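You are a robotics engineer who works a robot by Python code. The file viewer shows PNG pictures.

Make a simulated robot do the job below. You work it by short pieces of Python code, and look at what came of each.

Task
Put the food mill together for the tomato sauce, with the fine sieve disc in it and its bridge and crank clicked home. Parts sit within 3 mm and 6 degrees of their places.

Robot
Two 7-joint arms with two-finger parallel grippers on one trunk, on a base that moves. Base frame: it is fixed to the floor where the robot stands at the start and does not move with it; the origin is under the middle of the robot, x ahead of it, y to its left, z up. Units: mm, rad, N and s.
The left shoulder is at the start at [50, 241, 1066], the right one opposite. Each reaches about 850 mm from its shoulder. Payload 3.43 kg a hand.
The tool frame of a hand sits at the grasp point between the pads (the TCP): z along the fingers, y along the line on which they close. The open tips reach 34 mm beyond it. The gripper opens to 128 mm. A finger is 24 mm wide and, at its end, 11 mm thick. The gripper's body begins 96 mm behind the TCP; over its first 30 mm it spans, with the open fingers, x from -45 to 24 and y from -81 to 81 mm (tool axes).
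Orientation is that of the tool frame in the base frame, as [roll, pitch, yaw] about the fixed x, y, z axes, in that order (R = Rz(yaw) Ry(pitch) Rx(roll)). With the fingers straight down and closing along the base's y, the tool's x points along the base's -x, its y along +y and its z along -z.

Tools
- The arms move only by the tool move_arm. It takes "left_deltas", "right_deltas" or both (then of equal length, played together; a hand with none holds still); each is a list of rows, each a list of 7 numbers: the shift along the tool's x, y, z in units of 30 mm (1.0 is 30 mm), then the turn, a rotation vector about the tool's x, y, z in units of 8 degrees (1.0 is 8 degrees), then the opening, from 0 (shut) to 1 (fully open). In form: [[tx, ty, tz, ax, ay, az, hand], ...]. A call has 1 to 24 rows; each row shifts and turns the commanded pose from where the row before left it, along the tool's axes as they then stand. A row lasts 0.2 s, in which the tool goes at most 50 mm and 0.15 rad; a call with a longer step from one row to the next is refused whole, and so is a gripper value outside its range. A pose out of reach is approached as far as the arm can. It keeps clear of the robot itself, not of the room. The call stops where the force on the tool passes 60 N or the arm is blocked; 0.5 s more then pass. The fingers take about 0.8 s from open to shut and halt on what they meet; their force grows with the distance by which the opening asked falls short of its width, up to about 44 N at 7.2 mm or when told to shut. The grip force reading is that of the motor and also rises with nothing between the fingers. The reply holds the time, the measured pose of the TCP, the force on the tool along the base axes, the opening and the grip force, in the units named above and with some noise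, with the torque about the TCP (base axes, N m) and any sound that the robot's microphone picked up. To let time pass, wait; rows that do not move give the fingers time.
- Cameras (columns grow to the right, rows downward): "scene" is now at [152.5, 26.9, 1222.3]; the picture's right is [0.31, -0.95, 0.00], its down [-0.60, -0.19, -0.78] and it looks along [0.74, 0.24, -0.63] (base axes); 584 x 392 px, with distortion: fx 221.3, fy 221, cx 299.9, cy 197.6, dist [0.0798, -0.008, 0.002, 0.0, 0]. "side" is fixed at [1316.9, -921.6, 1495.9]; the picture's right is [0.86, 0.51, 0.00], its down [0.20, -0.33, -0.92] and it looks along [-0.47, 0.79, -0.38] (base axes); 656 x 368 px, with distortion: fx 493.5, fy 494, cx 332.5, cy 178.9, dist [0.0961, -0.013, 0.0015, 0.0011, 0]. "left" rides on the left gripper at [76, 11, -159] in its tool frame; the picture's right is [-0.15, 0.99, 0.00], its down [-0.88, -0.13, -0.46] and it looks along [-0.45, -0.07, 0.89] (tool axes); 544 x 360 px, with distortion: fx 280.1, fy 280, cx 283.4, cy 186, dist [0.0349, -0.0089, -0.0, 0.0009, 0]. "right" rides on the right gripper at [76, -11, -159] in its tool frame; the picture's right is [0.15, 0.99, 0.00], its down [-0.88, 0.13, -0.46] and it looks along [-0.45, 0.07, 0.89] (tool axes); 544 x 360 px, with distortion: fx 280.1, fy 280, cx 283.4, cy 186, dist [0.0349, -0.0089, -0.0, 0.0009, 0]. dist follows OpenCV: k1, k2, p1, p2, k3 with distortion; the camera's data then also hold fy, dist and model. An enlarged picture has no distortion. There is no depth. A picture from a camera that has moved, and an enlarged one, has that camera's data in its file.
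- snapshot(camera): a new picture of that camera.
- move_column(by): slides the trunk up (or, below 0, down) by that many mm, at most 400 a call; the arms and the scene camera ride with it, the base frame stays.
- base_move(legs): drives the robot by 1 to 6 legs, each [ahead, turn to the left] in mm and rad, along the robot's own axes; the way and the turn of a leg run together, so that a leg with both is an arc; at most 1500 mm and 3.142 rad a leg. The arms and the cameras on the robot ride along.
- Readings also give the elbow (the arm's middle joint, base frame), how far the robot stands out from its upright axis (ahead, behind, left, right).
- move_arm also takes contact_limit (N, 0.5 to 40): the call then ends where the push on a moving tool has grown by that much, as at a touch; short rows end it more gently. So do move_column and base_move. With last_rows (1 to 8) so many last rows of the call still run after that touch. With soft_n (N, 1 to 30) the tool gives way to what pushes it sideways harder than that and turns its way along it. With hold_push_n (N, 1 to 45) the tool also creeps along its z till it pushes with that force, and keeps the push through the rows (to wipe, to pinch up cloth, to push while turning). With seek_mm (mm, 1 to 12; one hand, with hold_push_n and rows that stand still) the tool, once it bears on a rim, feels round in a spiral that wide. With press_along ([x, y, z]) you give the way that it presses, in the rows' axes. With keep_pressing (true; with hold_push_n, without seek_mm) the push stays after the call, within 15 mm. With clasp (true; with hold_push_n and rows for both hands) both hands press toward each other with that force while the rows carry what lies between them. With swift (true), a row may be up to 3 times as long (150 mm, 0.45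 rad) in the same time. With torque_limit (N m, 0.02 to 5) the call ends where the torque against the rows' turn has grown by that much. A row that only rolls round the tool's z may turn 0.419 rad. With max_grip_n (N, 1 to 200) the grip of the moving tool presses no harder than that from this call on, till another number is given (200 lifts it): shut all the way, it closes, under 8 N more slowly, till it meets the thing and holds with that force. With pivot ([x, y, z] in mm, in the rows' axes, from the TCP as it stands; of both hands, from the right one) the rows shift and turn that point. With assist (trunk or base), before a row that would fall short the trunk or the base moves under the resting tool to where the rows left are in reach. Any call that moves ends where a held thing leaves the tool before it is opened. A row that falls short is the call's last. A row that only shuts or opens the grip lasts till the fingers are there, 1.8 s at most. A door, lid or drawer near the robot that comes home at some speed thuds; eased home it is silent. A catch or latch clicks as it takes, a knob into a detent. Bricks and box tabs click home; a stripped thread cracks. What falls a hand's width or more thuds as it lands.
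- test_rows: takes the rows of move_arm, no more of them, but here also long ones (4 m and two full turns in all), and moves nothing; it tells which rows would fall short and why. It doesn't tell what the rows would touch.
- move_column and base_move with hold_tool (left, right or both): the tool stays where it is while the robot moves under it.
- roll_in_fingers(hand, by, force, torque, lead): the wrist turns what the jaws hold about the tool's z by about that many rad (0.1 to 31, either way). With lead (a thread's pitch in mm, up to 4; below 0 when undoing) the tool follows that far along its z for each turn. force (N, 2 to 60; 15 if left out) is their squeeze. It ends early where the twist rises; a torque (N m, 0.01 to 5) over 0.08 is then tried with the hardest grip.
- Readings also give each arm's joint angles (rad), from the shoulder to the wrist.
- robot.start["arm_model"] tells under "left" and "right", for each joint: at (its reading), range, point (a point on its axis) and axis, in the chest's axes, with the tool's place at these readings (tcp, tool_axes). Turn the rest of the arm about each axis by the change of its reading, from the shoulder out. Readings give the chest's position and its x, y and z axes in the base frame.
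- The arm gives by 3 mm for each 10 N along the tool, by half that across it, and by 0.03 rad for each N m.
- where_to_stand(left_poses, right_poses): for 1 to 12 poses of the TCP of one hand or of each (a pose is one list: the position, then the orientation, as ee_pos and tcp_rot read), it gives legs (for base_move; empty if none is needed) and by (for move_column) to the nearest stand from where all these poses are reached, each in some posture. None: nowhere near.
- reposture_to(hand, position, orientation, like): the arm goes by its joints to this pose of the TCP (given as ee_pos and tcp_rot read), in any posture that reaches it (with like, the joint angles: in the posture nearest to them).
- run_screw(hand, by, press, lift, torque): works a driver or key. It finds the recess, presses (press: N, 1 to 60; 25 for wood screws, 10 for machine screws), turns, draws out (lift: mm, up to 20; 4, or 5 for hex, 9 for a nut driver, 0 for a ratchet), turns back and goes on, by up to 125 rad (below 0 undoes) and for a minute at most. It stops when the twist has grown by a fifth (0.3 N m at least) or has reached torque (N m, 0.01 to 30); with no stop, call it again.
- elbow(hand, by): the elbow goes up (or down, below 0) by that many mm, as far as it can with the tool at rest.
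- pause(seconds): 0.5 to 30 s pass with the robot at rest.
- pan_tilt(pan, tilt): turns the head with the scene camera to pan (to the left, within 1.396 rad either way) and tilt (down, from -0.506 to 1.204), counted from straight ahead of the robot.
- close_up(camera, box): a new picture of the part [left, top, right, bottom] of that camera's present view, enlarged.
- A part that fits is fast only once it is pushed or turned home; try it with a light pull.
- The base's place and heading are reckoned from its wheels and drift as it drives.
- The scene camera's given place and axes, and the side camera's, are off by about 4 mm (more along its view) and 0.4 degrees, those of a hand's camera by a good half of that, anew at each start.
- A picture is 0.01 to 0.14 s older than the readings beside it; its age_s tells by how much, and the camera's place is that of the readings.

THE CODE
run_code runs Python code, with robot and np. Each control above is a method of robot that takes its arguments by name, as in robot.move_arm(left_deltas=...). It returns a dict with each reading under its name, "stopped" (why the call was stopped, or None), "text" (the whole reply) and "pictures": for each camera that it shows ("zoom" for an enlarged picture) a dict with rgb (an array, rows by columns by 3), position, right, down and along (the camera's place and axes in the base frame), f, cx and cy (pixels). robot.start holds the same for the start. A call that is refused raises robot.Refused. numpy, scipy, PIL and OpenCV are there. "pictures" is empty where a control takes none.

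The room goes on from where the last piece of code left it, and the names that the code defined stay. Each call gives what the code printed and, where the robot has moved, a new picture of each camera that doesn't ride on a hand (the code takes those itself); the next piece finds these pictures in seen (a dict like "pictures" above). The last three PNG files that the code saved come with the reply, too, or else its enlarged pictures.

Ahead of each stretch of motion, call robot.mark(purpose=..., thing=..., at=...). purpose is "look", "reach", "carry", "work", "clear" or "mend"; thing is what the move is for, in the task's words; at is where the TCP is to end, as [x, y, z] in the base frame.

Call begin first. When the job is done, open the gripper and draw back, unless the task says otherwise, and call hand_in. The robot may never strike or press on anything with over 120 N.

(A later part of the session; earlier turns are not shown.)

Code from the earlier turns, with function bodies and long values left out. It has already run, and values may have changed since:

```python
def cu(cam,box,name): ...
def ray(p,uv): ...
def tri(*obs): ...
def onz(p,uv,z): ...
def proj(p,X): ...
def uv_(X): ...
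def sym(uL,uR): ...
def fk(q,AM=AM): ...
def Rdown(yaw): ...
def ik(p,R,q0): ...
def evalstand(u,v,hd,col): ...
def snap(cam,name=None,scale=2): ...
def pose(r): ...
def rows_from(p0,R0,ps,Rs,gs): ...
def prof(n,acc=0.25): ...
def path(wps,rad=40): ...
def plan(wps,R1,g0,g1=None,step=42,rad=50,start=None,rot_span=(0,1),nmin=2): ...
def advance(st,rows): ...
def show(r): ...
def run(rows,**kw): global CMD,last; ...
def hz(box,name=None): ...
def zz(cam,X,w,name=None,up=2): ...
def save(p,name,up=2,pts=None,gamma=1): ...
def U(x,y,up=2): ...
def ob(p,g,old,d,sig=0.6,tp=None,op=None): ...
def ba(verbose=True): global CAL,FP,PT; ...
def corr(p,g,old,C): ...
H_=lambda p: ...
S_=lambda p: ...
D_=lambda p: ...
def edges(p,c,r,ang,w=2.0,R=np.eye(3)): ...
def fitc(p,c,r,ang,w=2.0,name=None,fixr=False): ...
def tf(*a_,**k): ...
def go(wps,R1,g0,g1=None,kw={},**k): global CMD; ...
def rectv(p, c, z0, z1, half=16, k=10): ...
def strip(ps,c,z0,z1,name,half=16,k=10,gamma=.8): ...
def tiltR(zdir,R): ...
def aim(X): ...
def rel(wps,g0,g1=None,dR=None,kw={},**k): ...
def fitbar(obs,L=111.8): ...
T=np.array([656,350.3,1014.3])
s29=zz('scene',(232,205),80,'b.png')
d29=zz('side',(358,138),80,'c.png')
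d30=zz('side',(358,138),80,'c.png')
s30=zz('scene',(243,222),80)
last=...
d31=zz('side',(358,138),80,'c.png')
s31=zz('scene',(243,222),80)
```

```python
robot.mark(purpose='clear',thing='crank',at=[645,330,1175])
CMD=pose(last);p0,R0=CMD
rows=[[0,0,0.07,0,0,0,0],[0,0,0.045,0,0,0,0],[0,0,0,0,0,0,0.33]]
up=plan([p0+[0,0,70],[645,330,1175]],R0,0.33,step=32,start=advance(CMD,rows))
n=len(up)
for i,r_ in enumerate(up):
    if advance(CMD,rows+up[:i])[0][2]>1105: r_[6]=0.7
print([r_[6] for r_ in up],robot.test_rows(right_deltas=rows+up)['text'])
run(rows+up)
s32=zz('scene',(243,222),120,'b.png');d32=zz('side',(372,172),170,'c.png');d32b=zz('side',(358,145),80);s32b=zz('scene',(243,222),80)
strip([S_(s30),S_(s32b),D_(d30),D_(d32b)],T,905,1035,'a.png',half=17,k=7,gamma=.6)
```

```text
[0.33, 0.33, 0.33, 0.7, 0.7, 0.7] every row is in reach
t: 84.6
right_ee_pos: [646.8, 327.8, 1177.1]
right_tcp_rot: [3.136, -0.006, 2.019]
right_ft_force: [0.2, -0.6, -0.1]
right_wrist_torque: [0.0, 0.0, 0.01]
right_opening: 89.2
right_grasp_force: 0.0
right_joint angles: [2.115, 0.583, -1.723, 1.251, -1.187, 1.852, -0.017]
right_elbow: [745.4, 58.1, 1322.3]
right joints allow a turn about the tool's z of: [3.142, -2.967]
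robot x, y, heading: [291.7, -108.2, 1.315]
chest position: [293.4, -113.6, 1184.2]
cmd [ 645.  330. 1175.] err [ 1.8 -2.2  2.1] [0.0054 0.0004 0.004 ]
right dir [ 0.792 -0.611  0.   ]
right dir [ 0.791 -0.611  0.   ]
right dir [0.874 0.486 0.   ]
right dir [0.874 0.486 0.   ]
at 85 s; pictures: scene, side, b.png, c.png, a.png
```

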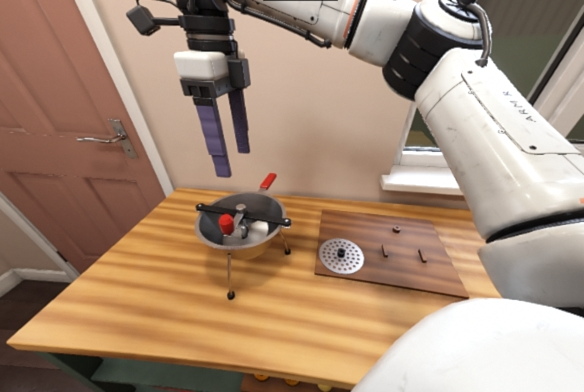

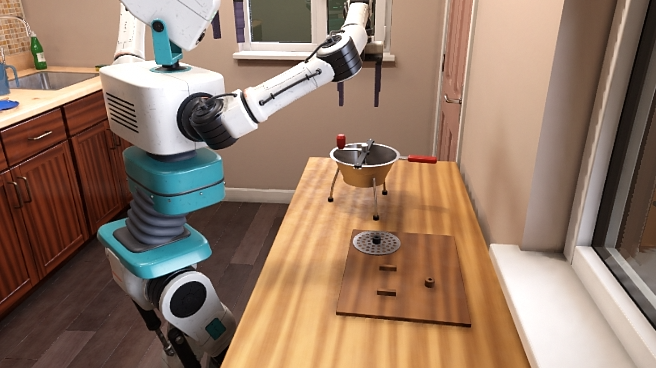

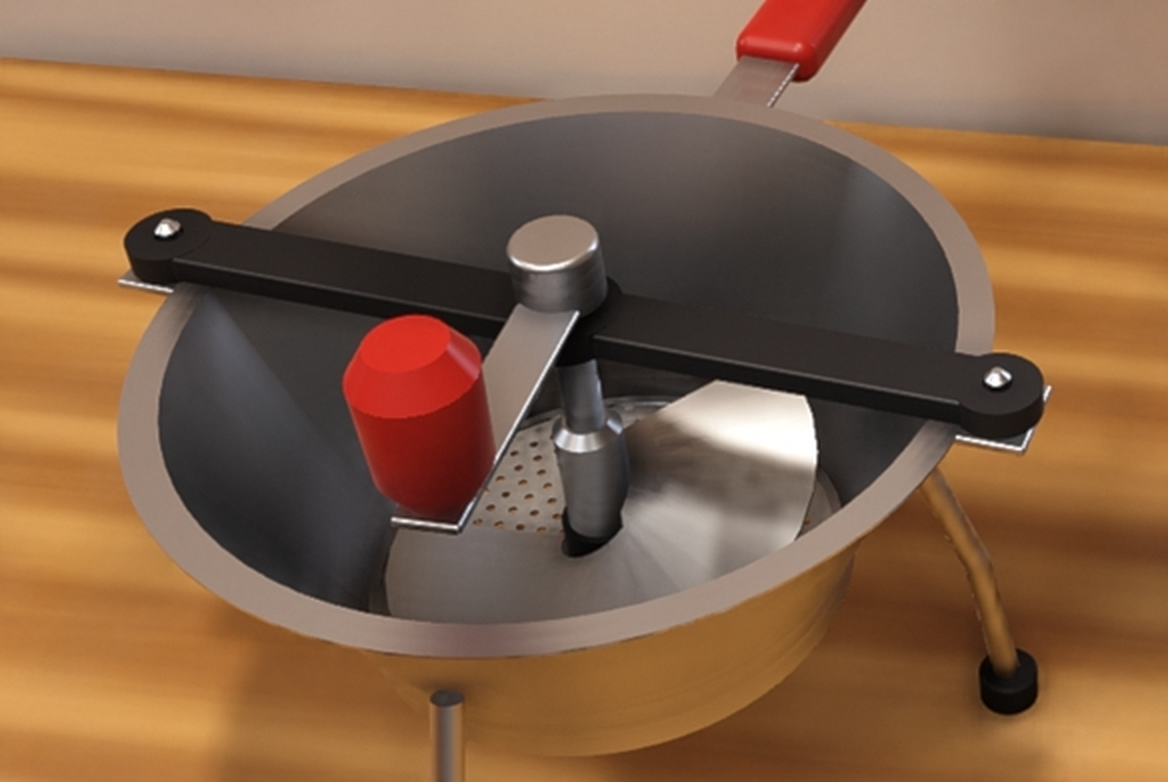

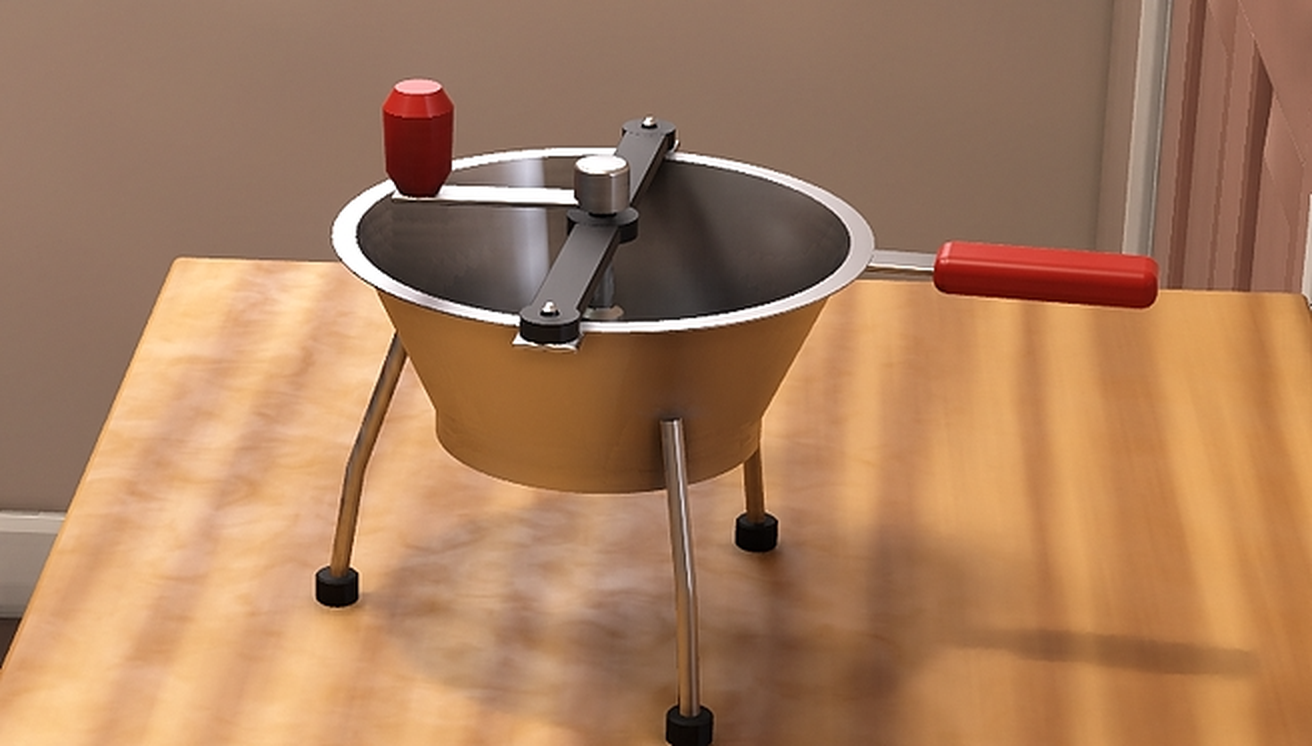

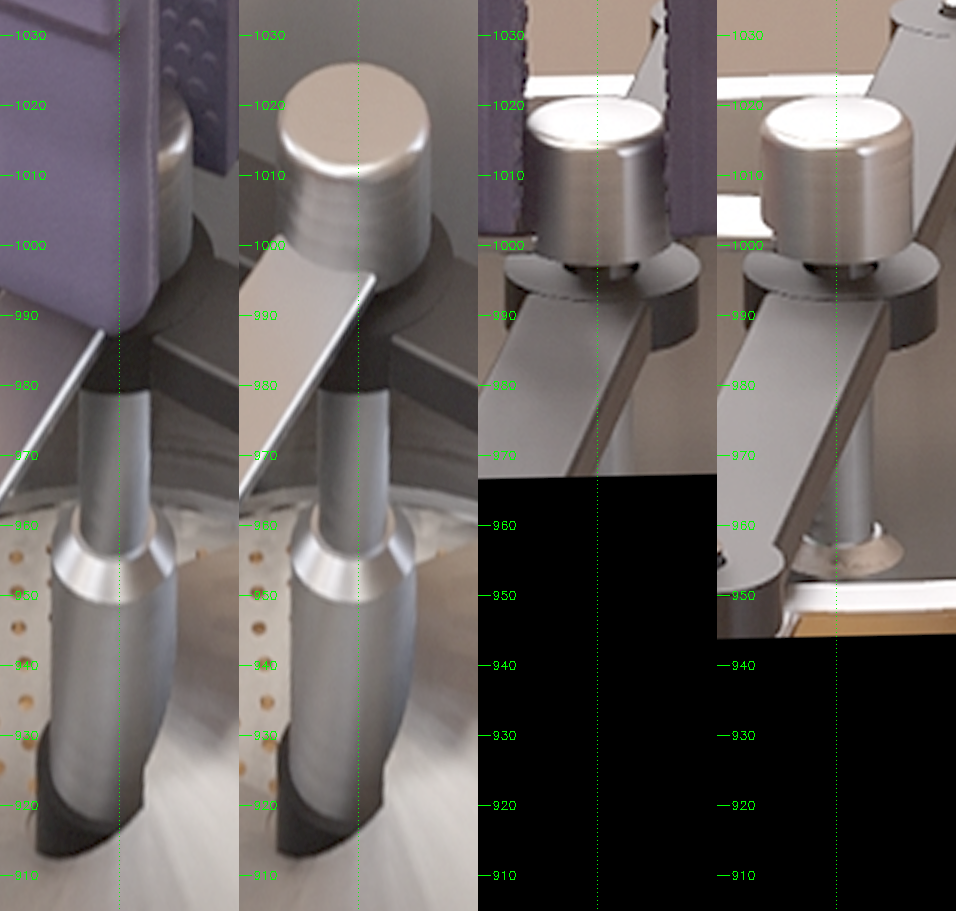

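Request:
hand_in()

```text
Handed in.
```

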